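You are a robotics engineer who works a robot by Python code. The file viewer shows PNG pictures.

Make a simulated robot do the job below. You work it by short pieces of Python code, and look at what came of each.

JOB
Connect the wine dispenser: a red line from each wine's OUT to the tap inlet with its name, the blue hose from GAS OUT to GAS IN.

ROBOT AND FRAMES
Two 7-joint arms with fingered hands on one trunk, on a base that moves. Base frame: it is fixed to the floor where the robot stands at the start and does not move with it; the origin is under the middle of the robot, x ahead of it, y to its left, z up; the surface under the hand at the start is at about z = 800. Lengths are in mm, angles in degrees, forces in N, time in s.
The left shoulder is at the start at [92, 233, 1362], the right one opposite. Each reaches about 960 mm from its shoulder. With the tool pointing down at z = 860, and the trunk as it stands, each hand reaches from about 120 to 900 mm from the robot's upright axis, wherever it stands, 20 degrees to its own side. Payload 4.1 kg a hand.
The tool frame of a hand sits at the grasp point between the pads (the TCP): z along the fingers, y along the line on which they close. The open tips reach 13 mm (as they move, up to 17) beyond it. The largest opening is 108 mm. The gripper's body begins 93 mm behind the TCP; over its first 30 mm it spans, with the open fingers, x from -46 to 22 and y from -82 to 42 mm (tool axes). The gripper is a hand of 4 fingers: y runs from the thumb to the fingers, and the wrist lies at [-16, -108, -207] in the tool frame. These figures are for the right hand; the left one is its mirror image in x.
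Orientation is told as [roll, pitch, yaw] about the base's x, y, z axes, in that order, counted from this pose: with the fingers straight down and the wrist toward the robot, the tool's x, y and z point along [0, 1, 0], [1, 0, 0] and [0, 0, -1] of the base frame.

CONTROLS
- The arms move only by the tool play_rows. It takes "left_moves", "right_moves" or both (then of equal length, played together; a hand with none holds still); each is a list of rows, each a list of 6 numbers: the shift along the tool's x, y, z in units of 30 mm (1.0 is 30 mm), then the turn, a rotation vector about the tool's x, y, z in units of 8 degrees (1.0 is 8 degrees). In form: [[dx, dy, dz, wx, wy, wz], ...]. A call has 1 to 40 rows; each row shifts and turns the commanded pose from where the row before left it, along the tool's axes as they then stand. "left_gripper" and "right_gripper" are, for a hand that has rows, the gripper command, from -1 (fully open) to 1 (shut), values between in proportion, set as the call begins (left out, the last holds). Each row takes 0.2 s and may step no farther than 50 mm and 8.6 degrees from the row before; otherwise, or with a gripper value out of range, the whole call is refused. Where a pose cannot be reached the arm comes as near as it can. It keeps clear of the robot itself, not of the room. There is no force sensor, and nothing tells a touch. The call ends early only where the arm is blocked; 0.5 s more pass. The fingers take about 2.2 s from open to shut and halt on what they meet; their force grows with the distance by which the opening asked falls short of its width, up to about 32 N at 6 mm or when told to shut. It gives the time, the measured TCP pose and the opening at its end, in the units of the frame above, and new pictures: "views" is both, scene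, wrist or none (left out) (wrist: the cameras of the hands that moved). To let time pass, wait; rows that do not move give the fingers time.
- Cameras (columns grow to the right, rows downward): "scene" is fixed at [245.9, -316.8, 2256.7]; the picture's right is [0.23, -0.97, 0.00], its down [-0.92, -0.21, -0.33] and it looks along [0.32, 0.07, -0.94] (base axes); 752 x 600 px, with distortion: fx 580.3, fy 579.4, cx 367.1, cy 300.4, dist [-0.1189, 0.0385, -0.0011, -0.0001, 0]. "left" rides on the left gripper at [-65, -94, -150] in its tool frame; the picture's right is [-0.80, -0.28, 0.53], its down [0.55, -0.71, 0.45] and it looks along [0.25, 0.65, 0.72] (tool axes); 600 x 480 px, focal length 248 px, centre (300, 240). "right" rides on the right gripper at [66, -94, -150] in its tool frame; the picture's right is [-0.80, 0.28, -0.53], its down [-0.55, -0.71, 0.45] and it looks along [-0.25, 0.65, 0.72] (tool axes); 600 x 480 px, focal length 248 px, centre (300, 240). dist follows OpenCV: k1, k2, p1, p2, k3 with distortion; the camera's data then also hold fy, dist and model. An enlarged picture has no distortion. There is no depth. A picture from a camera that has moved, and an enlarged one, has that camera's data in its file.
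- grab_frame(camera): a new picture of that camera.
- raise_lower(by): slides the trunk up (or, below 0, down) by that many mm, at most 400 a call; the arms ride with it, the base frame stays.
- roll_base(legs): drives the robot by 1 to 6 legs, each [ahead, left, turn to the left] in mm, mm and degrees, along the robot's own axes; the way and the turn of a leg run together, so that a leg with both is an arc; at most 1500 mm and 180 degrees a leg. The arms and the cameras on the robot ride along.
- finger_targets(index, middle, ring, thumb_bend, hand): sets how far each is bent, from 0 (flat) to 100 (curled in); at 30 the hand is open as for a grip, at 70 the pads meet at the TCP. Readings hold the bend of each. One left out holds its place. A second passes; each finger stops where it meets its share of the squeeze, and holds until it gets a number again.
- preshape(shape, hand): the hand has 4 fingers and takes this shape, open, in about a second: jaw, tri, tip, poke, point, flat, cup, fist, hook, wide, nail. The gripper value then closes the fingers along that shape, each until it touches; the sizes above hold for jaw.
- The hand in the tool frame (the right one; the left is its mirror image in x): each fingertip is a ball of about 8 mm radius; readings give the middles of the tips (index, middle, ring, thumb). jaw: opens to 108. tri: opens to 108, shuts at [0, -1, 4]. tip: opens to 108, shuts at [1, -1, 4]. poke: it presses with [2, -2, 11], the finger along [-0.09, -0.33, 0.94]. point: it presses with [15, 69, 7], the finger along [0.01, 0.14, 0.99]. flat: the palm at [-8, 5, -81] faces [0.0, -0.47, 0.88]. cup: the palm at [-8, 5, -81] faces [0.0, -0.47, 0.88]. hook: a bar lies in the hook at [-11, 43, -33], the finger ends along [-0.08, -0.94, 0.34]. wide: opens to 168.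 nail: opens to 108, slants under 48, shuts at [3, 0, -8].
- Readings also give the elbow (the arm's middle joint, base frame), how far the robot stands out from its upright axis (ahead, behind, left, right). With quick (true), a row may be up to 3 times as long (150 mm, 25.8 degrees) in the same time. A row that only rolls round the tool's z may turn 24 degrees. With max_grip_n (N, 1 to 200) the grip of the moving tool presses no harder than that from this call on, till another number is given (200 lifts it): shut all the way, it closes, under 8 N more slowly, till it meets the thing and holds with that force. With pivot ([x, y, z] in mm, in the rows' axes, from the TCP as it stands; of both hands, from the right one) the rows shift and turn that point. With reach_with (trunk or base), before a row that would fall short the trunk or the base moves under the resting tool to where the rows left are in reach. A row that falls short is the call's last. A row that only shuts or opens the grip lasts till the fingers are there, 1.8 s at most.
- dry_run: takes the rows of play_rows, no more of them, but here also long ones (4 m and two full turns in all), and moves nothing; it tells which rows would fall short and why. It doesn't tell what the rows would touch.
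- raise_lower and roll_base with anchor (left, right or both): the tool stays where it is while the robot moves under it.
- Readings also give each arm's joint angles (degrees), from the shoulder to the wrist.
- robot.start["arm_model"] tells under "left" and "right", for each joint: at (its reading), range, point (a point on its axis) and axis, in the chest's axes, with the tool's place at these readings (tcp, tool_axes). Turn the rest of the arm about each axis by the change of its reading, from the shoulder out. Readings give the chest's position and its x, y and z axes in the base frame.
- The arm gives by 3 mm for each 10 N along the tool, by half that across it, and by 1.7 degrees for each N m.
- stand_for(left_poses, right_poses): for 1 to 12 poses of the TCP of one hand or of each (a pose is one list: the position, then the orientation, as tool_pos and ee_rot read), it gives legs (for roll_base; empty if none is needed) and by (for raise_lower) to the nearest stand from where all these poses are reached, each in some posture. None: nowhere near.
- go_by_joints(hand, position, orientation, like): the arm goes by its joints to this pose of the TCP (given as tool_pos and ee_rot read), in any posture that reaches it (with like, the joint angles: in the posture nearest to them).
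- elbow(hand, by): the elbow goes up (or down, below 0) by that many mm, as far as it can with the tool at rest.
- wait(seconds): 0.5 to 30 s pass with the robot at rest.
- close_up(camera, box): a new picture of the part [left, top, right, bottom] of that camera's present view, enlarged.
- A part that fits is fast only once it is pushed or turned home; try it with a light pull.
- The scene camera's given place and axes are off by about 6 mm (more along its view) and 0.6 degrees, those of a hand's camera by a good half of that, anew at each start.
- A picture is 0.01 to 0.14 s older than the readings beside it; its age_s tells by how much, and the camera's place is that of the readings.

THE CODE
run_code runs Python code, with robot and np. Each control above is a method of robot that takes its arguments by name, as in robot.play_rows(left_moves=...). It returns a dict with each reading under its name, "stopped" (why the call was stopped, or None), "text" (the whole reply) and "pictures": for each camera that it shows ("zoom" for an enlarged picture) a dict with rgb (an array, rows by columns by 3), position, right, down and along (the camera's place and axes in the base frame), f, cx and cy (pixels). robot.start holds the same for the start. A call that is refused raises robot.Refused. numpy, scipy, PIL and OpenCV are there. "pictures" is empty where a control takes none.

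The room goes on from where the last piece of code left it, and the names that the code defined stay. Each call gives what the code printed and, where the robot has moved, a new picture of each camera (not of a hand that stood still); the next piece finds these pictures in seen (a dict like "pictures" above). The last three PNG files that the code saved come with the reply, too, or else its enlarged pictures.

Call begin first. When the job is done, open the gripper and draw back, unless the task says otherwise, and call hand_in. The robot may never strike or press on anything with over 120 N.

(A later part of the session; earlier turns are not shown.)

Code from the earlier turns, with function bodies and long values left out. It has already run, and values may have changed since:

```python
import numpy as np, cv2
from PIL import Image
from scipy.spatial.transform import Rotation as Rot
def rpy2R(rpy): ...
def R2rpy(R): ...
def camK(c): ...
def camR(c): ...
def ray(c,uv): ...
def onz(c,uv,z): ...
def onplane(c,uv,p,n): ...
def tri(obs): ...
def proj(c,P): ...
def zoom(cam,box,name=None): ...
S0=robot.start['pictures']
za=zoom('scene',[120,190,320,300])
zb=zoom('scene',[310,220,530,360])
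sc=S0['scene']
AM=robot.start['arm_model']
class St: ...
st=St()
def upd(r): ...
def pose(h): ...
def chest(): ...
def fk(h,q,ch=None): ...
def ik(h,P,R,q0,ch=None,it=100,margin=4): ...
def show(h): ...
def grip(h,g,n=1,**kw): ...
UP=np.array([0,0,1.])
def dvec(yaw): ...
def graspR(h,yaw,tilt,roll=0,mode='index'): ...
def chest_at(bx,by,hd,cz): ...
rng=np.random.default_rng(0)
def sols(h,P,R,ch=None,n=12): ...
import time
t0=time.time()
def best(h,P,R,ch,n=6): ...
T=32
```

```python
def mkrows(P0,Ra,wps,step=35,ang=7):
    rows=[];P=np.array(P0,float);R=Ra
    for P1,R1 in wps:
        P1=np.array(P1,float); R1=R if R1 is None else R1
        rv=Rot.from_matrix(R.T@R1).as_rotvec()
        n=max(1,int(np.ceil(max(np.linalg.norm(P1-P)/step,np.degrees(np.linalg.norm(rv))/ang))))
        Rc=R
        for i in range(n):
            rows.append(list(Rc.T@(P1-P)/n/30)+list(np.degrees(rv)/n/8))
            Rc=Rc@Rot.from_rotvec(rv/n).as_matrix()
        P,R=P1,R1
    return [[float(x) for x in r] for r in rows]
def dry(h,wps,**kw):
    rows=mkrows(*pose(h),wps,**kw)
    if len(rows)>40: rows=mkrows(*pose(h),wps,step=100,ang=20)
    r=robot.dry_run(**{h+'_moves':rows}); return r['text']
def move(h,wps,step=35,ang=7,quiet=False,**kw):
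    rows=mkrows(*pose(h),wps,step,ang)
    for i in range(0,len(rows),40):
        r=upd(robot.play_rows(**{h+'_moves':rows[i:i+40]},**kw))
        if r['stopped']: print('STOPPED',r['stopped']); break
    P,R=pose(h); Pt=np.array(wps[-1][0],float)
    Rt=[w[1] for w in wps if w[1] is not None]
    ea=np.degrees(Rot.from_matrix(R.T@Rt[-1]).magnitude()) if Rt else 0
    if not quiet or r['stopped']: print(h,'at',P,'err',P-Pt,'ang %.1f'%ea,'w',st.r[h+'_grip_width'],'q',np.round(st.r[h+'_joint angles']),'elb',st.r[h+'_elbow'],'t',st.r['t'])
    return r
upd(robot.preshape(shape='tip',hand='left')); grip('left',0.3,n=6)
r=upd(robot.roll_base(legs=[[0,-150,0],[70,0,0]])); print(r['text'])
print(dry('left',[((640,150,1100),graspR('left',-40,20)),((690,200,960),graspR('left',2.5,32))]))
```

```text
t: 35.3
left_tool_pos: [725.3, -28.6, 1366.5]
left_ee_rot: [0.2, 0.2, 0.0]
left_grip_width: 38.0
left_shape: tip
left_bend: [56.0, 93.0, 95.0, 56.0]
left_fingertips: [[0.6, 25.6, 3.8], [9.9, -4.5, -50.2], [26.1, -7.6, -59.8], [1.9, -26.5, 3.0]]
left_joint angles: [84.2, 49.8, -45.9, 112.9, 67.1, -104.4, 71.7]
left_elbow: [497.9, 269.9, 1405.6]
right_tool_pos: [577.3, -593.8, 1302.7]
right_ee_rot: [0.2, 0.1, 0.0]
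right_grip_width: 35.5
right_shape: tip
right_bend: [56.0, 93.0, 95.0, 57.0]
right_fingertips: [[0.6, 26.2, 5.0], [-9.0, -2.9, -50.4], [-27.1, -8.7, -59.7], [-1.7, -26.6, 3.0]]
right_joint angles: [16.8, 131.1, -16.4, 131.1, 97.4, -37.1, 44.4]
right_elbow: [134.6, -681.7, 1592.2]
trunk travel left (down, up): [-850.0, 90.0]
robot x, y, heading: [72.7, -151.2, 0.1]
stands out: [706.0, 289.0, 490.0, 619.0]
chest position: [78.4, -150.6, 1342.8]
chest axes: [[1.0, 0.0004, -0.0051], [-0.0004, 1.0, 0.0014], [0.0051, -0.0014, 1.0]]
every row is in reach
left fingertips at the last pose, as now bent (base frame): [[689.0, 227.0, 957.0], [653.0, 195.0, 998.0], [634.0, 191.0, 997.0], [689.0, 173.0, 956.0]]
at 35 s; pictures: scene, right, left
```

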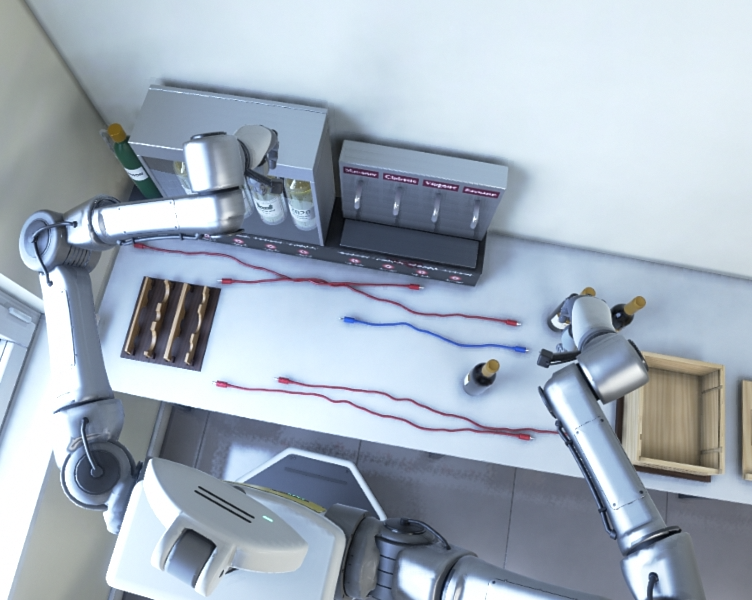

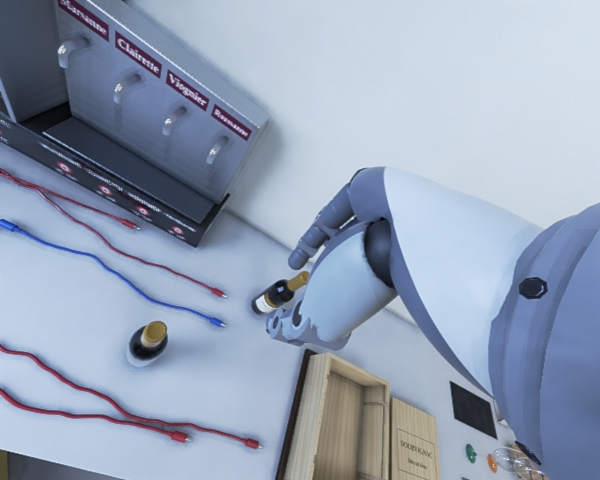

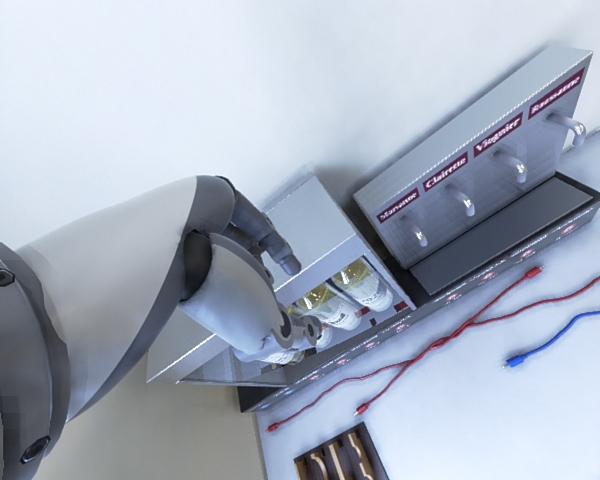

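```python
S1=seen.copy()
print('bottle top',tri([(S1['scene'],(492,366)),(S1['right'],(155,331)),(S0['right'],(263,331))]))
print('bottle base',onz(S1['scene'],(476,384),800),onz(S1['right'],(143,352),800))
print('b2 top',onz(S1['scene'],(589,293),1030), onz(S1['scene'],(559,320),800))
views=[]
def snap(h,name=None):
    c=robot.grab_frame(camera=h)['pictures'][h]; c=dict(c); c['pose']=pose(h) if h!='scene' else None; c['h']=h
    if name: Image.fromarray(c['rgb']).save(name)
    return c
move('left',[((650,50,1250),graspR('left',-70,10))])
upd(robot.raise_lower(by=-80))
move('left',[((650,150,1080),graspR('left',-40,20))])
move('left',[((690,200,960),graspR('left',2.5,32))])
views.append(snap('left'))
```

```text
bottle top (array([ 564.1, -519.8, 1044.6]), [9.5, 5.2, 4.3])
bottle base [ 583.4 -523.6  800. ] [ 560.5 -522.6  800. ]
b2 top [ 794.6 -711.2 1030. ] [ 802.1 -712.6  800. ]
left at [ 646.3   50.1 1248.5] err [-3.7  0.1 -1.5] ang 0.2 w 38.0 q [ 68.  67. -51. 138.  60. -97. 103.] elb [413.3, 375.1, 1363.9] t 37.0
left at [ 651.3  148.3 1079.7] err [ 1.3 -1.7 -0.3] ang 0.2 w 38.0 q [ 50.  73. -53. 139.  41. -98. 129.] elb [353.2, 418.0, 1232.9] t 40.5
left at [691.  200.7 959.9] err [ 1.   0.7 -0.1] ang 0.3 w 38.0 q [  41.   56.  -60.  121.   22. -113.  164.] elb [373.1, 368.3, 1115.6] t 42.3
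at 42 s; pictures: scene, right, left
```

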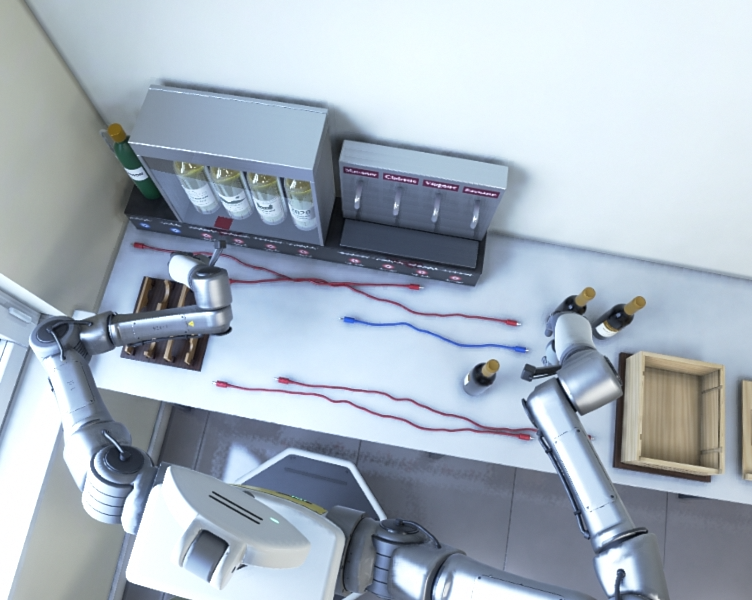

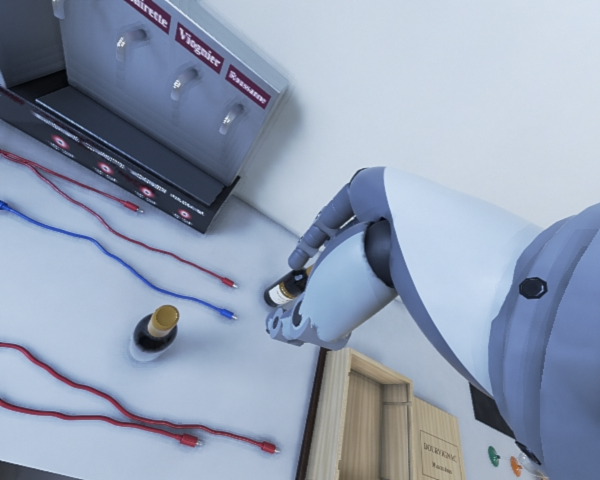

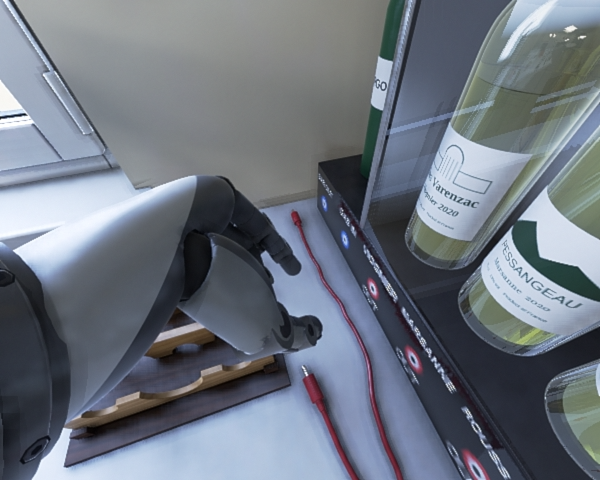

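```python
names=['gasout','gasin','Vout','Mout','Rout','Cout','Mtap','Ctap','Vtap','Rtap']
yy=np.array([0,90,180,270,360,450,590,680,770,860.])
U=np.array([np.sin(np.radians(2.5)),-np.cos(np.radians(2.5)),0])
SK={n:np.array([785,433,846.])+U*y for n,y in zip(names,yy)}
def zoom_at(cam,c,P,half=50):
    H,W=c['rgb'].shape[:2]
    u,v=proj(c,P)[0]; hw=half; hh=half*0.8
    u=np.clip(u,hw,W-hw); v=np.clip(v,hh,H-hh)
    return zoom(cam,[round(u-hw),round(v-hh),round(u+hw),round(v+hh)])
def rectify(z,P,size=40,s=10,yaw=2.5):
    Uu=np.array([np.sin(np.radians(yaw)),-np.cos(np.radians(yaw)),0])
    g=(np.arange(size*s)-size*s/2+.5)/s
    X,Y=np.meshgrid(g,g); pts=P+X[...,None]*Uu-Y[...,None]*UP
    uv=proj(z,pts.reshape(-1,3)).reshape(size*s,size*s,2).astype(np.float32)
    return cv2.remap(z['rgb'],uv[...,0]-.5,uv[...,1]-.5,cv2.INTER_LINEAR),pts
c=views[-1]
ims=[]
for n in names[:5]:
    z=zoom_at('left',c,SK[n]); im,pts=rectify(z,SK[n],60,5); ims.append(im)
Image.fromarray(np.hstack(ims)).save('a.png')
zoom('left',[340,250,460,400],'b.png')
zoom('left',[270,345,350,425],'c.png')
```

```text
at 42 s; pictures: a.png, b.png, c.png
```

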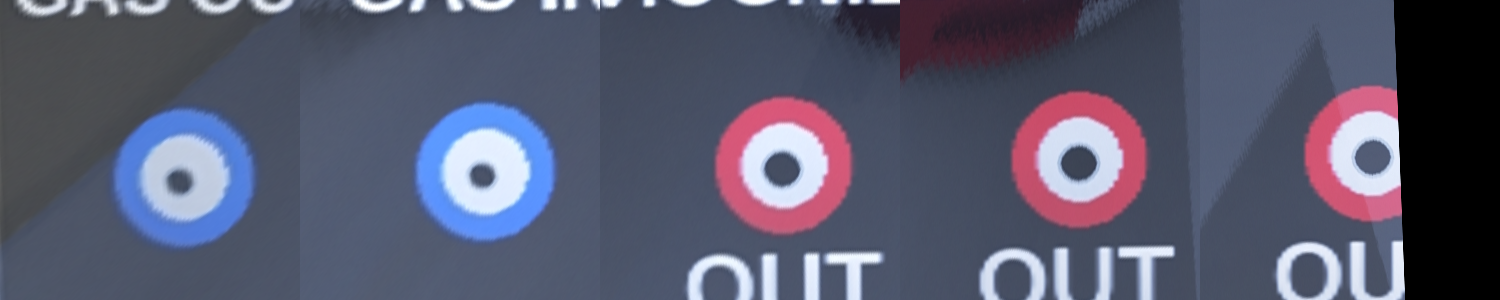

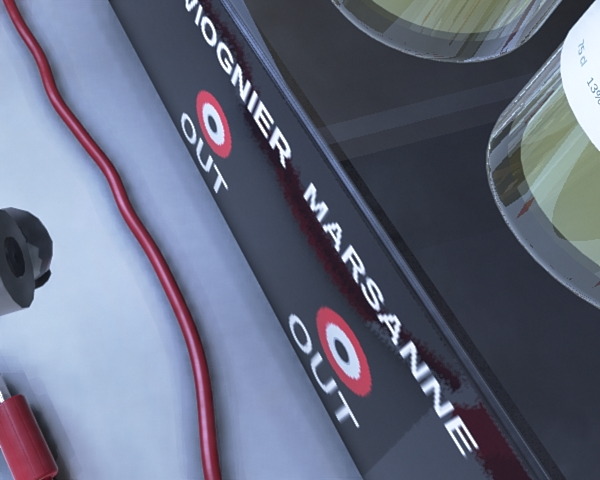

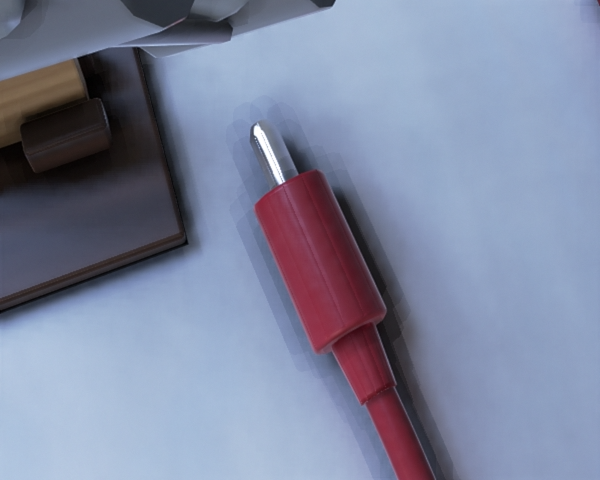

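```python
from scipy import ndimage as ndi
def detect_socket(cam,c,n,size=70,s=5):
    P=SK[n]; uv=proj(c,P)[0]; H,W=c['rgb'].shape[:2]
    q=camR(c)@(P-c['position'])
    if q[2]<30 or not(10<uv[0]<W-10 and 10<uv[1]<H-10): return None
    z=zoom_at(cam,c,P,half=50 if cam!='scene' else 62); im,pts=rectify(z,P,size,s)
    f=im.astype(float)
    m=(f[...,2]-f[...,0]>70)&(f[...,2]>130) if n.startswith('gas') else (f[...,0]-f[...,1]>50)&(f[...,0]>110)
    m=ndi.binary_closing(m,iterations=1); lab,k=ndi.label(m); bestc=None
    for i in range(1,k+1):
        a=lab==i
        if a.sum()<150*s*s: continue
        fl=ndi.binary_fill_holes(a)
        if fl.sum()-a.sum()<120*s*s: continue
        cn=max(cv2.findContours(fl.astype(np.uint8),cv2.RETR_EXTERNAL,cv2.CHAIN_APPROX_NONE)[0],key=len)
        (ex,ey),(a1,a2),_=cv2.fitEllipse(cn)
        if abs(np.pi*a1*a2/4/fl.sum()-1)>0.05 or max(a1,a2)/min(a1,a2)>1.15 or not 24<a1/s<33: continue
        Q=np.array([ndi.map_coordinates(pts[...,j],[[ey],[ex]],order=1)[0] for j in range(3)])
        bestc=(Q,a1/s,a2/s)
    if bestc is None: return None
    d=camR(z)@(bestc[0]-z['position'])
    return dict(n=n,xy=d[:2]/d[2],Q=bestc[0],dia=bestc[1:],pos=np.array(z['position']),Rc=camR(z),cam=cam)
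OBS=[]
def collect(h,pr=True):
    c=snap(h); out=[]
    for n in names:
        o=detect_socket(h,c,n)
        if o: o['view']=collect.k; o['pose']=c['pose']; out.append(o)
    collect.k+=1; OBS.extend(out)
    if pr: print(h,[(o['n'],(o['Q']-SK[o['n']]).round(1).tolist(),round(np.mean(o['dia']),1)) for o in out])
    return c
collect.k=0
collect('left')
upd(robot.elbow(hand='left',by=-100)); show('left'); print(st.r['left_elbow'])
for P,yaw,tilt,roll in [((700,280,940),-10,32,0),((660,100,930),-20,32,0),((640,100,920),-50,40,0),((600,150,950),-90,10,-30)]:
    print(dry('left',[(P,graspR('left',yaw,tilt,roll))])[:100])
```

```text
left [('gasout', [0.3, -6.8, -5.6], np.float64(28.3)), ('gasin', [0.3, -7.1, -4.3], np.float64(28.0)), ('Vout', [0.3, -6.8, -3.1], np.float64(27.1)), ('Mout', [0.3, -5.9, -1.9], np.float64(27.0))]
left pos [690.9, 199.2, 960.3] rot [-31.7, 0.2, 92.4] w 38.0 q [37.9, 53.4, -55.2, 119.9, 18.5, -114.7, 159.7] stopped None
[367.8, 355.1, 1097.9]
every row is in reach
left fingertips at the last pose, as now bent (base frame): [[707.0, 307.0, 93
every row is in reach
left fingertips at the last pose, as now bent (base frame): [[671.0, 125.0, 92
every row is in reach
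left fingertips at the last pose, as now bent (base frame): [[662.0, 116.0, 91
every row is in reach
left fingertips at the last pose, as now bent (base frame): [[621.0, 151.0, 93
at 43 s; pictures: scene, 062_zoom.png, 063_zoom.png, 064_zoom.png
```

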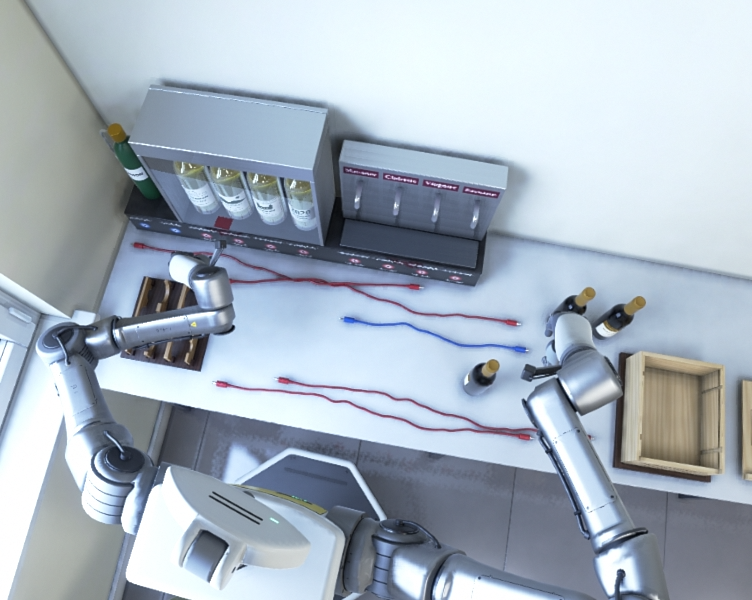

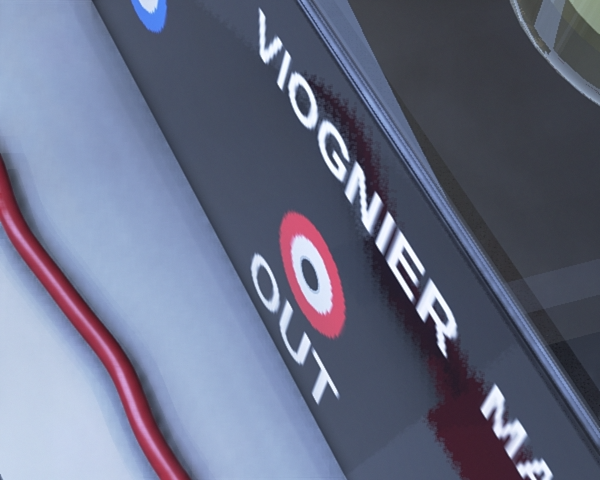

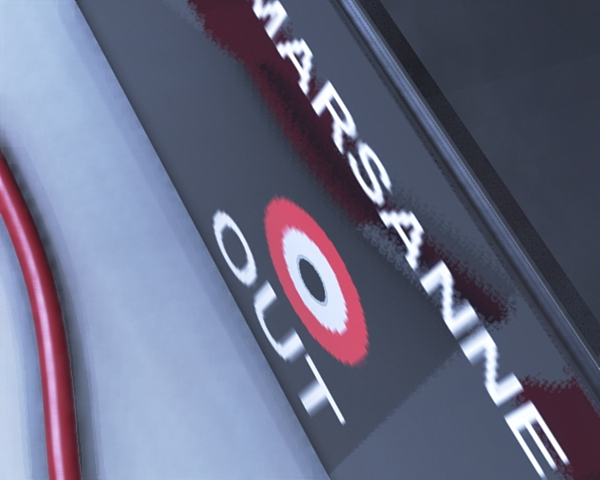

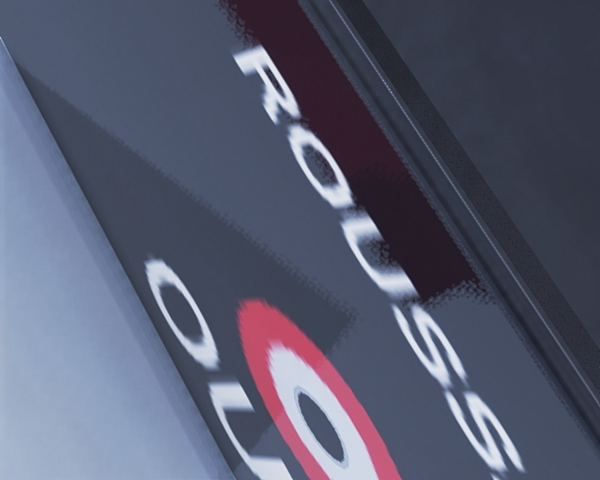

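```python
VW=[]
for P,yaw,tilt,roll in [((710,290,940),-5,32,0),((700,130,900),-10,32,0),((640,100,920),-50,40,0),((620,120,930),-90,10,-25),((640,-60,900),-90,20,-25),((650,-60,900),-130,10,-20),((700,-20,890),-40,32,0)]:
    move('left',[(P,graspR('left',yaw,tilt,roll))])
    VW.append(collect('left'))
Image.fromarray(np.vstack([np.hstack([VW[0]['rgb'],VW[2]['rgb']]),np.hstack([VW[3]['rgb'],VW[5]['rgb']])])).save('a.png')
```

```text
left at [709.6 291.9 940.4] err [-0.4  1.9  0.4] ang 0.2 w 38.1 q [ 32.  65. -53. 115.  18. -92. 152.] elb [313.1, 412.1, 1131.5] t 44.0
left [('gasout', [0.2, -5.7, -7.1], np.float64(28.1)), ('gasin', [0.3, -6.0, -5.6], np.float64(28.0)), ('Vout', [0.2, -5.6, -4.1], np.float64(27.1)), ('Mout', [0.2, -4.4, -2.7], np.float64(27.0))]
left at [701.7 129.6 901.1] err [ 1.7 -0.4  1.1] ang 0.4 w 38.1 q [  37.   47.  -62.  115.    9. -105.  155.] elb [371.8, 326.6, 1059.6] t 45.8
left [('gasout', [0.3, -6.1, -8.3], np.float64(28.0)), ('gasin', [0.3, -6.4, -7.4], np.float64(28.5)), ('Vout', [0.3, -6.4, -6.6], np.float64(27.4)), ('Mout', [0.3, -5.9, -5.8], np.float64(27.4)), ('Rout', [0.2, -5.0, -4.9], np.float64(27.1)), ('Cout', [0.2, -3.7, -4.1], np.float64(27.0))]
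left at [639.3 100.7 917.9] err [-0.7  0.7 -2.1] ang 0.4 w 38.1 q [ 26.  68. -66. 128.  -5. -62. 144.] elb [278.2, 423.9, 1122.8] t 47.4
left [('gasout', [0.3, -6.2, -9.5], np.float64(27.5)), ('Mout', [0.2, -4.8, -6.8], np.float64(27.7)), ('Rout', [0.2, -4.1, -5.8], np.float64(27.4)), ('Cout', [0.1, -3.3, -4.9], np.float64(27.4)), ('Mtap', [0.1, -1.8, -3.5], np.float64(27.4))]
left at [618.4 119.3 929.3] err [-1.6 -0.7 -0.7] ang 0.3 w 38.1 q [ 66.  74. -85. 121.  70. -56.  72.] elb [379.9, 405.6, 1278.1] t 49.6
left [('Rout', [0.0, -0.3, -2.7], np.float64(27.0)), ('Cout', [-0.1, 1.4, -2.8], np.float64(27.0)), ('Mtap', [-0.2, 4.3, -2.9], np.float64(27.1))]
left at [641.2 -58.7 901. ] err [1.2 1.3 1. ] ang 0.3 w 38.1 q [ 66.  53. -84. 116.  61. -56.  93.] elb [459.3, 317.6, 1204.5] t 51.3
left [('Cout', [0.1, -2.9, -3.9], np.float64(26.6)), ('Mtap', [0.0, -0.4, -3.3], np.float64(27.3)), ('Ctap', [-0.1, 1.2, -2.5], np.float64(27.4)), ('Vtap', [-0.1, 3.1, -1.7], np.float64(27.1)), ('Rtap', [-0.2, 5.3, -1.0], np.float64(27.0))]
left at [651.1 -60.3 896.7] err [ 1.1 -0.3 -3.3] ang 0.4 w 38.1 q [ 73.  49. -89. 109.  73. -52.  44.] elb [491.1, 283.5, 1240.3] t 53.0
left [('Mout', [0.4, -10.1, 1.6], np.float64(26.6)), ('Mtap', [-0.0, 0.3, -0.5], np.float64(26.7)), ('Ctap', [-0.1, 2.8, -1.2], np.float64(27.0)), ('Vtap', [-0.2, 5.0, -1.7], np.float64(26.9))]
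left at [698.5 -21.1 892.2] err [-1.5 -1.1  2.2] ang 0.2 w 38.1 q [ 42.  41. -72. 116.   4. -91. 143.] elb [401.9, 288.6, 1057.6] t 56.2
left [('gasout', [0.1, -2.3, -9.5], np.float64(28.2)), ('gasin', [0.1, -3.4, -8.9], np.float64(28.3)), ('Rout', [0.2, -4.7, -6.7], np.float64(27.9)), ('Cout', [0.2, -4.4, -6.1], np.float64(27.4)), ('Mtap', [0.1, -3.4, -5.1], np.float64(27.4))]
at 56 s; pictures: scene, left, a.png
```

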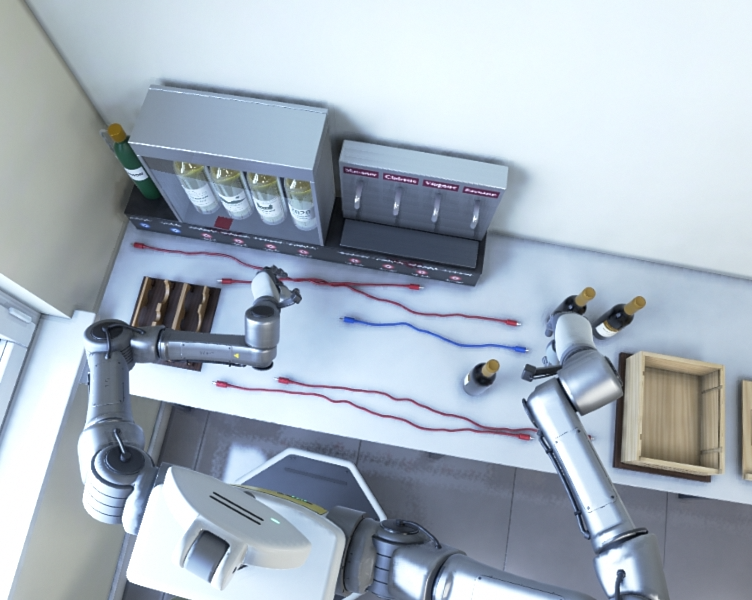

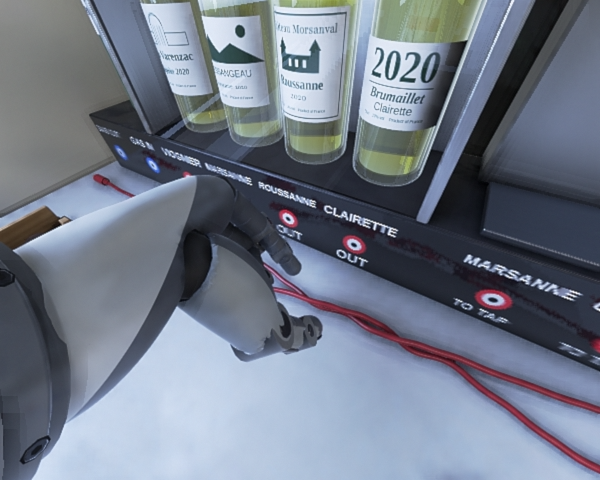

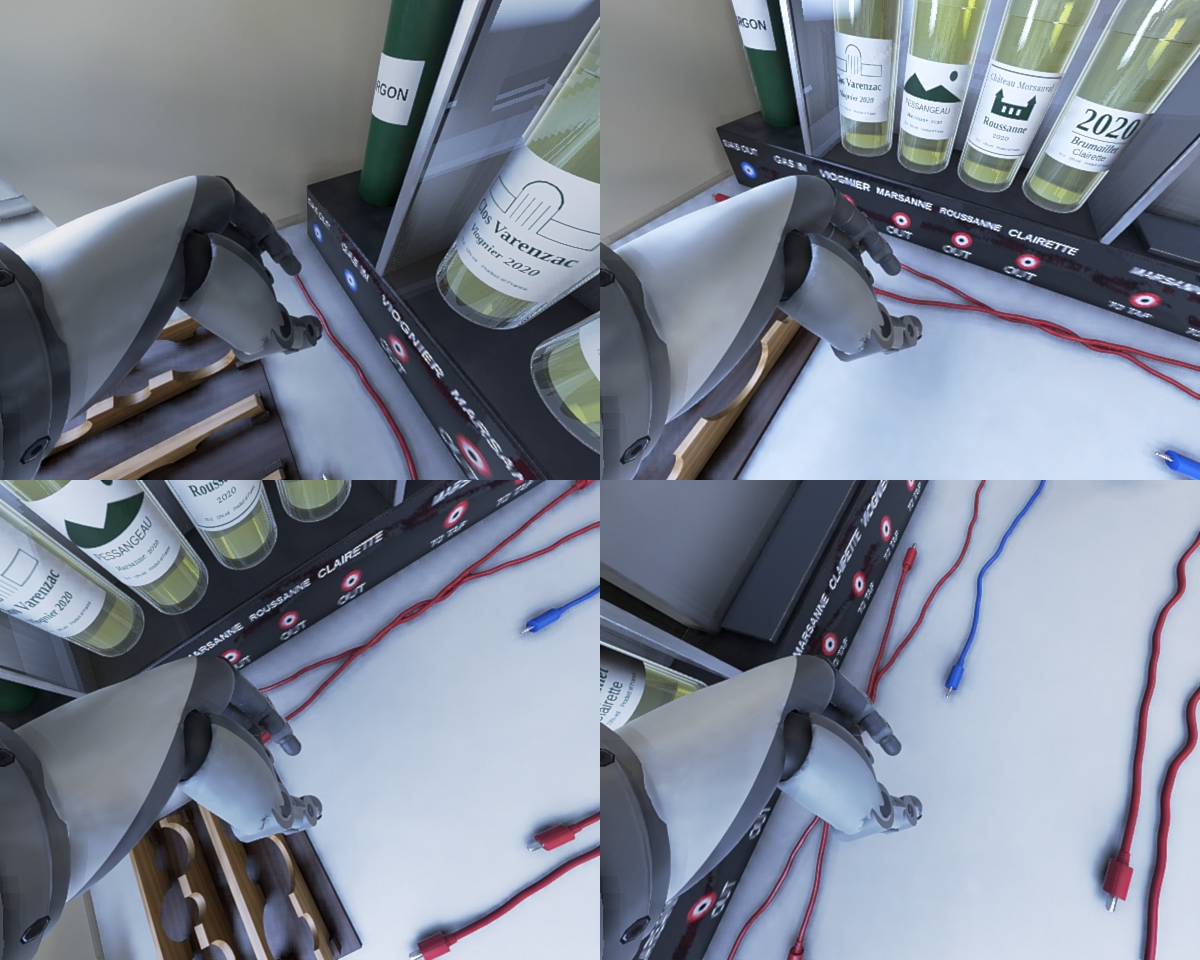

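```python
from scipy.optimize import least_squares
CAL={'left':np.zeros(6),'right':np.zeros(6),'scene':np.zeros(6)}
def ba(use=None,pr=True):
    obs=[o for o in OBS if use is None or use(o)]
    vs=sorted({o['view'] for o in obs}); vi={v:i for i,v in enumerate(vs)}
    cams=['left','right','scene']
    def unpack(x):
        cal={c:x[6*i:6*i+6] for i,c in enumerate(cams)}
        o=x[18:21];yaw=x[21];off=x[22:32]
        Uu=np.array([np.sin(np.radians(yaw)),-np.cos(np.radians(yaw)),0])
        S={n:o+Uu*(yy[i]+off[i]) for i,n in enumerate(names)}
        return cal,S,x[32:].reshape(-1,6),off
    def res(x):
        cal,S,dv,off=unpack(x); r=[]
        for o in obs:
            k=cal[o['cam']]+dv[vi[o['view']]]
            q=Rot.from_rotvec(np.radians(k[3:])).as_matrix()@(o['Rc']@(S[o['n']]-o['pos'])-k[:3])
            r+=list((q[:2]/q[2]-o['xy'])*(248 if o['cam']!='scene' else 580)/0.25)
        for c in cams: r+=list(cal[c]/(np.array([3,3,3,.4,.4,.4])*(1 if c!='scene' else 2)))
        r+=list((dv/np.array([.6,.6,.6,.1,.1,.1])).ravel())
        r+=list(off[:6]/0.3)+list((off[6:]-off[6:].mean())/0.3)
        return np.array(r)
    x0=np.zeros(32+6*len(vs));x0[18:21]=SK['gasout'];x0[21]=2.5
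    s=least_squares(res,x0); cal,S,dv,off=unpack(s.x)
    cov=np.linalg.inv(s.jac.T@s.jac); sd=np.sqrt(np.diag(cov))
    if pr:
        for c in cams: print(c,np.round(cal[c],2).tolist())
        print('yaw',s.x[21],'off',off,'sd',np.round(sd[:22],2).tolist())
        print('rms px',0.25*np.sqrt(np.mean(s.fun[:2*len(obs)]**2)),'dv rms',np.sqrt((dv**2).mean(0)).round(2).tolist())
        for n in names: print(n,S[n])
    return cal,S,s.x[21]
cal,S,PY=ba()
CAL.update(cal);SK.update(S)
def fix(c,cam):
    c=dict(c)
    if c.get('fixed'): return c
    k=CAL[cam];Rc=camR(c)
    c['position']=np.array(c['position'])+Rc.T@k[:3]
    R2=Rot.from_rotvec(np.radians(k[3:])).as_matrix()@Rc
    c['right'],c['down'],c['along']=R2; c['fixed']=True
    return c
Image.new('RGB',(8,8)).save('a.png')
```

```text
left [2.75, -0.95, -1.61, -0.29, -0.0, -0.27]
right [0.0, 0.0, -0.0, 0.0, -0.0, 0.0]
scene [-0.0, -0.0, -0.0, 0.0, 0.0, -0.0]
yaw 2.3994672722264863 off [-0.1 -0.   0.1  0.1  0.1 -0.1 -0.3 -0.4 -0.3 -0.1] sd [0.51, 0.79, 1.47, 0.08, 0.1, 0.14, 3.0, 3.0, 3.0, 0.4, 0.4, 0.4, 6.0, 6.0, 6.0, 0.8, 0.8, 0.8, 0.89, 0.86, 1.55, 0.15]
rms px 0.08765990742908321 dv rms [0.22, 0.29, 0.56, 0.05, 0.08, 0.12]
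gasout [789.4 427.5 841.1]
gasin [793.2 337.5 841.1]
Vout [796.9 247.4 841.1]
Mout [800.7 157.5 841.1]
Rout [804.5  67.6 841.1]
Cout [808.2 -22.1 841.1]
Mtap [ 814.1 -161.8  841.1]
Ctap [ 817.9 -251.7  841.1]
Vtap [ 821.6 -341.7  841.1]
Rtap [ 825.4 -431.8  841.1]
at 56 s; pictures: a.png
```

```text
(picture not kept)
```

```python
move('left',[((640,-130,880),graspR('left',-90,20,0))])
c1=collect('left'); z1=fix(zoom_at('left',c1,(660,-180,808),40),'left')
move('left',[((600,-200,870),graspR('left',-40,32,0))])
c2=collect('left'); z2=fix(zoom_at('left',c2,(660,-180,808),40),'left')
Image.fromarray(np.hstack([z1['rgb'],z2['rgb']])).save('a.png')
move('left',[((560,0,1000),graspR('left',-90,10,0))])
cs=collect('scene')
```

```text
left at [ 639.2 -130.1  881.2] err [-0.8 -0.1  1.2] ang 0.2 w 38.1 q [ 54.  43. -85. 119.  14. -65. 110.] elb [447.7, 283.4, 1115.3] t 58.3
left [('Mtap', [-0.2, 3.9, 0.2], np.float64(27.5)), ('Ctap', [-0.2, 4.6, 0.4], np.float64(27.4)), ('Vtap', [-0.3, 5.8, 0.7], np.float64(27.3)), ('Rtap', [-0.3, 7.2, 1.0], np.float64(27.4))]
left at [ 600.3 -199.6  869.8] err [ 0.3  0.4 -0.2] ang 0.0 w 38.1 q [  40.   15.  -79.  110.   -6. -110.  146.] elb [404.8, 130.2, 976.5] t 60.3
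left [('gasout', [-0.6, 14.1, -8.3], np.float64(28.7)), ('gasin', [-0.5, 11.6, -7.7], np.float64(28.4)), ('Vout', [-0.4, 9.4, -7.0], np.float64(28.0)), ('Mout', [-0.3, 7.5, -6.4], np.float64(27.9)), ('Rout', [-0.3, 5.9, -5.8], np.float64(27.9)), ('Cout', [-0.2, 4.6, -5.2], np.float64(27.9)), ('Mtap', [-0.1, 3.1, -4.2], np.float64(27.8)), ('Ctap', [-0.1, 2.7, -3.6], np.float64(27.7)), ('Vtap', [-0.1, 2.8, -3.0], np.float64(27.7))]
left at [560.8   1.1 998.4] err [ 0.8  1.1 -1.6] ang 0.7 w 38.1 q [  21.   27.  -29.  144.   19. -110.   57.] elb [313.8, 240.0, 948.3] t 62.6
scene []
at 63 s; pictures: scene, left, a.png
```

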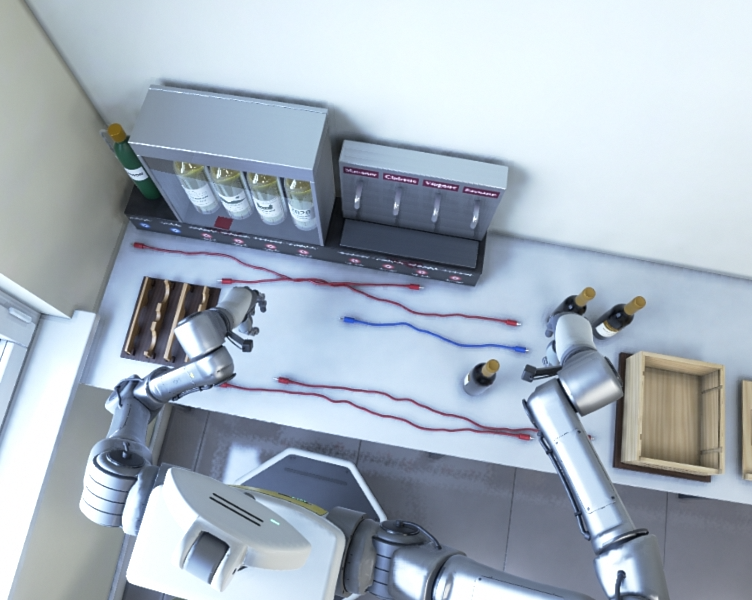

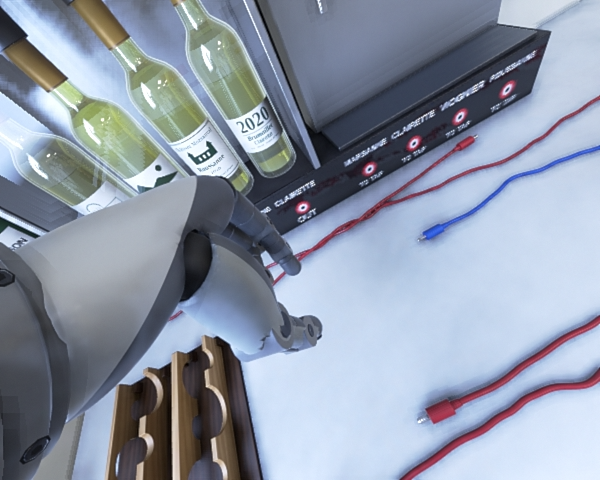

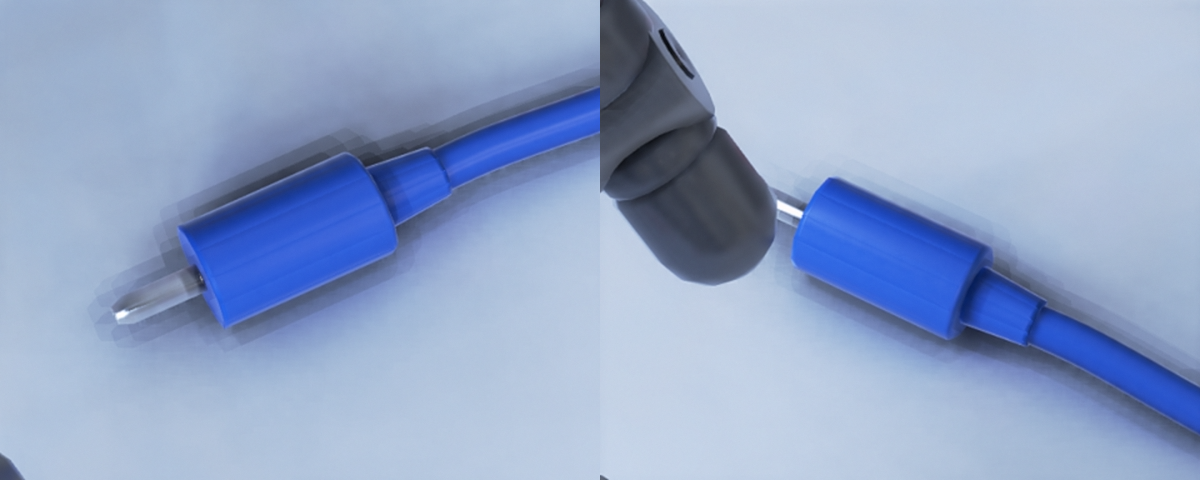

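```python
def addobs(z,cam,n,uv):
    o,d=ray(z,uv); q=camR(z)@d
    OBS.append(dict(n=n,xy=q[:2]/q[2],pos=np.array(z['position']),Rc=camR(z),cam=cam,view=999,pose=None))
for n,c,uv in [('gasout',za,(97,227)),('gasin',za,(214,247)),('Vout',za,(332,268)),('Mout',za,(451,288)),('Rout',za,(571,309)),('Cout',za,(690,329)),('Mtap',zb,(152,201)),('Ctap',zb,(265,220)),('Vtap',zb,(379,239)),('Rtap',zb,(493,259))]: addobs(c,'scene',n,uv)
cal,S,PY=ba(); CAL.update(cal);SK.update(S)
def refix(z,c,cam):
    z=dict(z); f=fix(c,cam)
    for k in('position','right','down','along'): z[k]=f[k]
    return z
z1=refix(z1,c1,'left');z2=refix(z2,c2,'left')
a=tri([(z1,(203,277)),(z2,(815,221-0)[0:0] or (215,221))]);b=tri([(z1,(372,203)),(z2,(370,293))]);cc=tri([(z1,(441,170)),(z2,(437,323))])
print(a,b,cc,np.linalg.norm(a[0]-b[0]))
print('dia',np.hypot(227-179,328-228)*np.dot(a[0]-z1['position'],z1['along'])/z1['f'])
print('tip',onz(z1,(113,315),a[0][2]),np.linalg.norm(onz(z1,(113,315),a[0][2])-a[0]))
def topmap(c,z=805,x=(330,900),y=(-900,560),s=1.0,name='map.png',marks=()):
    ys=np.arange(y[1],y[0],-1/s);xs=np.arange(x[1],x[0],-1/s)
    Y,X=np.meshgrid(ys,xs);pts=np.stack([X,Y,np.full_like(X,z)],-1)
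    uv=proj(c,pts.reshape(-1,3)).reshape(*X.shape,2).astype(np.float32)
    im=cv2.remap(c['rgb'],uv[...,0]-.5,uv[...,1]-.5,cv2.INTER_CUBIC).copy()
    g=100 if s<2.5 else 20
    for v in range(int(np.ceil(y[0]/g))*g,int(y[1]),g):
        u=int((y[1]-v)*s);cv2.line(im,(u,0),(u,8),(255,255,0),1);cv2.putText(im,str(v),(u-12,20),0,.4,(255,255,0),1)
        for w in range(int(np.ceil(x[0]/g))*g,int(x[1]),g): cv2.circle(im,(u,int((x[1]-w)*s)),1,(0,120,0),-1)
    for w in range(int(np.ceil(x[0]/g))*g,int(x[1]),g):
        u=int((x[1]-w)*s);cv2.putText(im,str(w),(2,u+4),0,.4,(255,255,0),1)
    for m in marks: cv2.circle(im,(int((y[1]-m[1])*s),int((x[1]-m[0])*s)),3,(0,255,0),1)
    if name: Image.fromarray(im).save(name)
    return im
topmap(fix(cs,'scene'),z=a[0][2],marks=[a[0],b[0]]);
```

```text
left [2.64, -1.18, -1.47, -0.26, 0.0, -0.19]
right [-0.0, 0.0, 0.0, -0.0, -0.0, 0.0]
scene [0.03, 1.48, -9.24, 0.51, -0.36, -0.03]
yaw 2.492868485682808 off [-0.1 -0.1  0.   0.1  0.1 -0.1 -0.2 -0.3 -0.3 -0.2] sd [0.47, 0.74, 1.35, 0.07, 0.08, 0.1, 3.0, 3.0, 3.0, 0.4, 0.4, 0.4, 4.7, 5.74, 2.49, 0.23, 0.2, 0.15, 0.75, 0.74, 1.44, 0.11]
rms px 0.08747216210640543 dv rms [0.15, 0.34, 0.47, 0.05, 0.08, 0.11]
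gasout [789.1 427.7 841.1]
gasin [793.  337.8 841.1]
Vout [796.9 247.7 841.1]
Mout [800.8 157.8 841.1]
Rout [804.7  67.9 841.1]
Cout [808.6 -21.9 841.1]
Mtap [ 814.7 -161.6  841.1]
Ctap [ 818.6 -251.5  841.1]
Vtap [ 822.6 -341.4  841.1]
Rtap [ 826.5 -431.4  841.1]
(array([ 660.8, -168.8,  808.4]), [0.6, 0.6]) (array([ 662. , -194.3,  808.1]), [0.5, 0.5]) (array([ 662.5, -204.8,  808.4]), [0.6, 0.6]) 25.55698544973335
dia 15.178556515734726
tip [ 661.1 -155.5  808.4] 13.254528457437564
at 63 s; pictures: map.png
```

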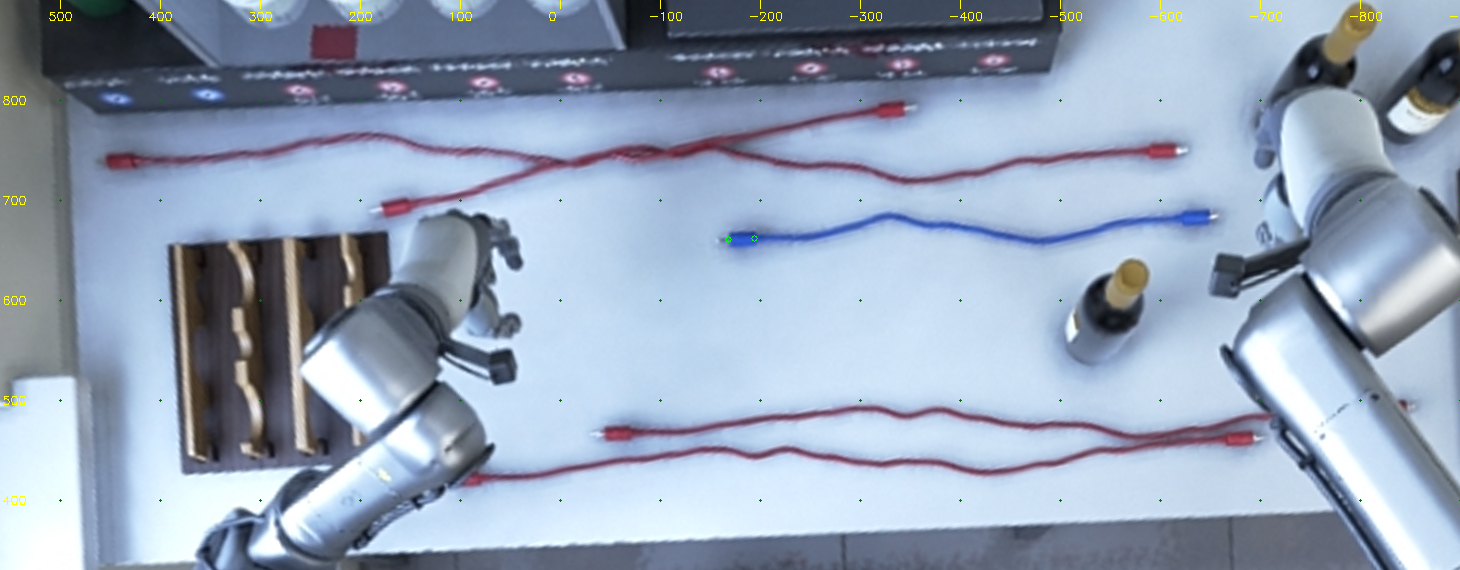

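```python
ZT=800.7; ZP=808.3
def predict(h,wps,ch=None,q=None,start=None):
    q=np.array(st.r[h+'_joint angles'] if q is None else q,float); P,R=pose(h) if start is None else start
    rg=np.array(AM[h]['range'])
    for P1,R1 in wps:
        P1=np.array(P1,float);R1=R if R1 is None else R1; rv=Rot.from_matrix(R.T@R1).as_rotvec()
        n=int(max(np.linalg.norm(P1-P)/30,np.degrees(np.linalg.norm(rv))/7))+1
        for i in range(1,n+1):
            q,e=ik(h,P+(P1-P)*i/n,R@Rot.from_rotvec(rv*i/n).as_matrix(),q,ch,it=30)
        pts=fk(h,q,ch)[2]; P,R=P1,R1
        print('  pred',P1,'e %.3f'%e,'q',q.round(),'elb',pts[3].round(),'wr',pts[5].round())
def overlay(z,C,d,r=7.6,L=25.5,Lp=13.2,im=None,col=(0,255,0)):
    im=z['rgb'].copy() if im is None else im
    d=np.array(d,float)/np.linalg.norm(d); a=np.cross(d,UP);a/=np.linalg.norm(a);b=np.cross(a,d)
    th=np.linspace(0,2*np.pi,40); ring=np.outer(np.cos(th),a)+np.outer(np.sin(th),b)
    for s in(-L/2,L/2):
        cv2.polylines(im,[np.int32(proj(z,C+d*s+ring*r)*8-4)],True,col,1,cv2.LINE_AA,3)
    cv2.polylines(im,[np.int32(proj(z,[C-d*L/2,C+d*(L/2+Lp)])*8-4)],False,col,1,cv2.LINE_AA,3)
    return im
def tcp_for(h,C,R,off=(0,0,3.5)): return np.array(C,float)-R@np.array(off,float)
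B1=np.array([661.4,-181.5,ZP]); Rg=graspR('left',92.5,0,0,'ring')
wps=[(B1+[0,0,130],Rg),(B1+[0,0,45],Rg)]
predict('left',wps+[(B1+[0,0,4],Rg),((540,-130,830),Rg),((520,60,830),graspR('left',40,0,0,'ring')),((560,80,812),graspR('left',-15,0,0,'ring'))])
move('left',wps)
c=fix(snap('left'),'left'); z=fix(zoom_at('left',c,B1,50),'left')
Image.fromarray(overlay(z,B1,dvec(92.5))).save('a.png')
```

```text
pred [ 661.4 -181.5  938.3] e 0.000 q [  40.    9.  -51.  106.    4. -104.   65.] elb [410.  91. 984.] wr [ 553. -170. 1145.]
  pred [ 661.4 -181.5  853.3] e 0.000 q [ 35.  10. -55.  98.   0. -93.  67.] elb [381. 104. 960.] wr [ 553. -170. 1060.]
  pred [ 661.4 -181.5  812.3] e 0.000 q [ 33.  10. -58.  94.  -1. -87.  69.] elb [370. 106. 952.] wr [ 553. -170. 1019.]
  pred [ 540. -130.  830.] e 0.000 q [ 20.  17. -62. 118.  -9. -99.  70.] elb [294. 165. 918.] wr [ 431. -119. 1037.]
  pred [520.  60. 830.] e 0.000 q [ 21.  65. -59. 131.  33. -45.  25.] elb [ 259.  419. 1102.] wr [ 463.  153. 1037.]
  pred [560.  80. 812.] e 0.000 q [ 52.  64. -77. 109. 106. -47. -66.] elb [ 383.  385. 1185.] wr [ 604.  180. 1019.]
left at [ 664.9 -181.8  852.4] err [ 3.5 -0.3 -0.9] ang 0.6 w 38.1 q [ 38.  13. -60. 100.   4. -93.  73.] elb [399.8, 120.2, 974.9] t 65.2
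at 65 s; pictures: scene, left, a.png
```

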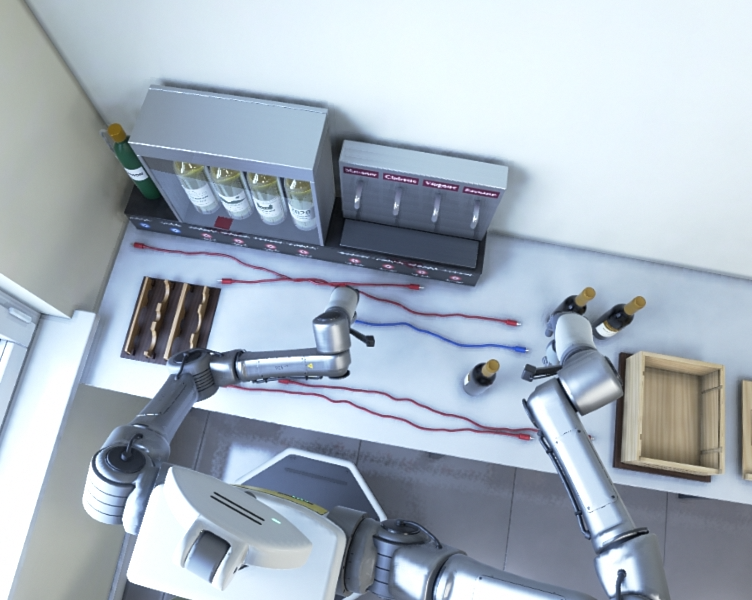

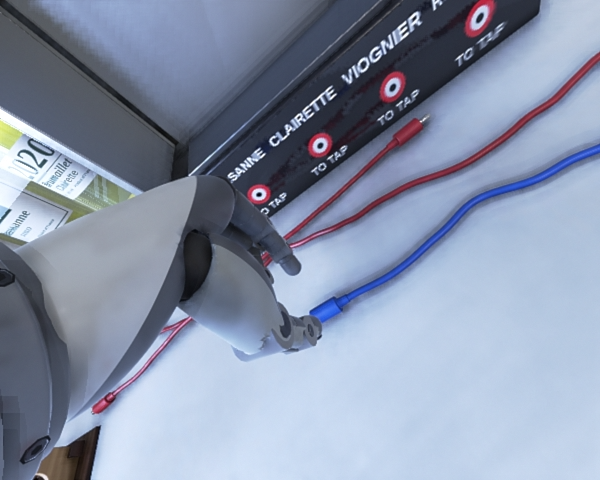

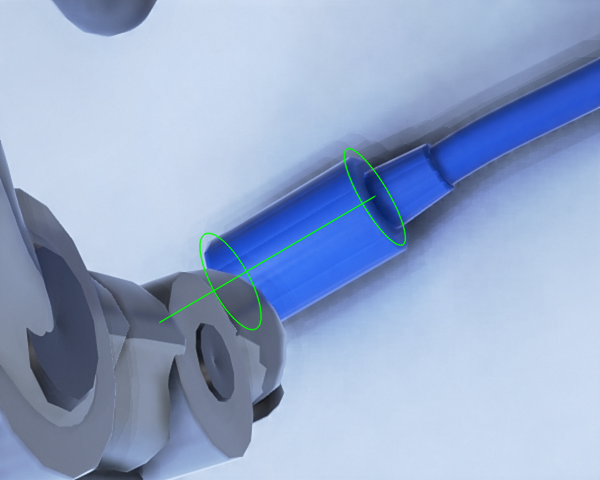

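```python
def goto(h,P,R=None,tol=0.9,n=2,**kw):
    P=np.array(P,float); move(h,[(P,R)],quiet=True,**kw)
    for i in range(n):
        if st.r['stopped']: break
        p,r=pose(h)
        if np.linalg.norm(p-P)<tol and (R is None or np.degrees(Rot.from_matrix(r.T@R).magnitude())<0.5): break
        move(h,[(P,R)],quiet=True)
    p,r=pose(h); print(h,'at',p,'err',p-P,'ang %.1f'%(0 if R is None else np.degrees(Rot.from_matrix(r.T@R).magnitude())),'w',st.r[h+'_grip_width'],'q',np.round(st.r[h+'_joint angles']),'elb',st.r[h+'_elbow'],'t',st.r['t'])
def tips(h):
    P,R=pose(h); t=np.array(st.r[h+'_fingertips']); return t,(t@R.T+P)
goto('left',B1+[0,0,16],Rg,step=15)
print(tips('left'))
goto('left',B1+[0,0,4.5],Rg,step=6)
print(tips('left'))
c=fix(snap('left'),'left'); z=fix(zoom_at('left',c,B1,50),'left')
im=overlay(z,B1,dvec(92.5))
for p in tips('left')[1][[0,3]]:
    u=proj(z,p)[0]; cv2.circle(im,tuple(np.int32(u)),int(8*z['f']/np.dot(p-z['position'],z['along'])),(255,255,0),1)
Image.fromarray(im).save('a.png')
```

```text
left at [ 662.1 -181.2  824.4] err [0.7 0.3 0.1] ang 0.4 w 38.1 q [ 37.  13. -62.  97.   2. -90.  75.] elb [394.6, 123.7, 969.9] t 66.9
(array([[  0.6,  25.6,   3.8],
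       [  9.9,  -4.5, -50.2],
       [ 26.1,  -7.6, -59.8],
       [  1.9, -26.5,   3. ]]), array([[ 687.7, -179.3,  820.7],
       [ 656.9, -171.6,  874.6],
       [ 652.9, -155.6,  884.2],
       [ 635.6, -180.6,  821.3]]))
left at [ 661.7 -181.1  812.9] err [0.3 0.4 0.1] ang 0.2 w 37.0 q [ 36.  13. -62.  96.   2. -88.  75.] elb [394.0, 122.9, 967.4] t 68.2
(array([[ -0.2,  25.1,   4.6],
       [  9.9,  -4.5, -50.2],
       [ 26.1,  -7.6, -59.8],
       [  1.9, -26.5,   3. ]]), array([[ 686.8, -180.2,  808.3],
       [ 656.9, -171.5,  863.1],
       [ 653.1, -155.4,  872.8],
       [ 635.1, -180.3,  809.9]]))
at 68 s; pictures: scene, left, a.png
```

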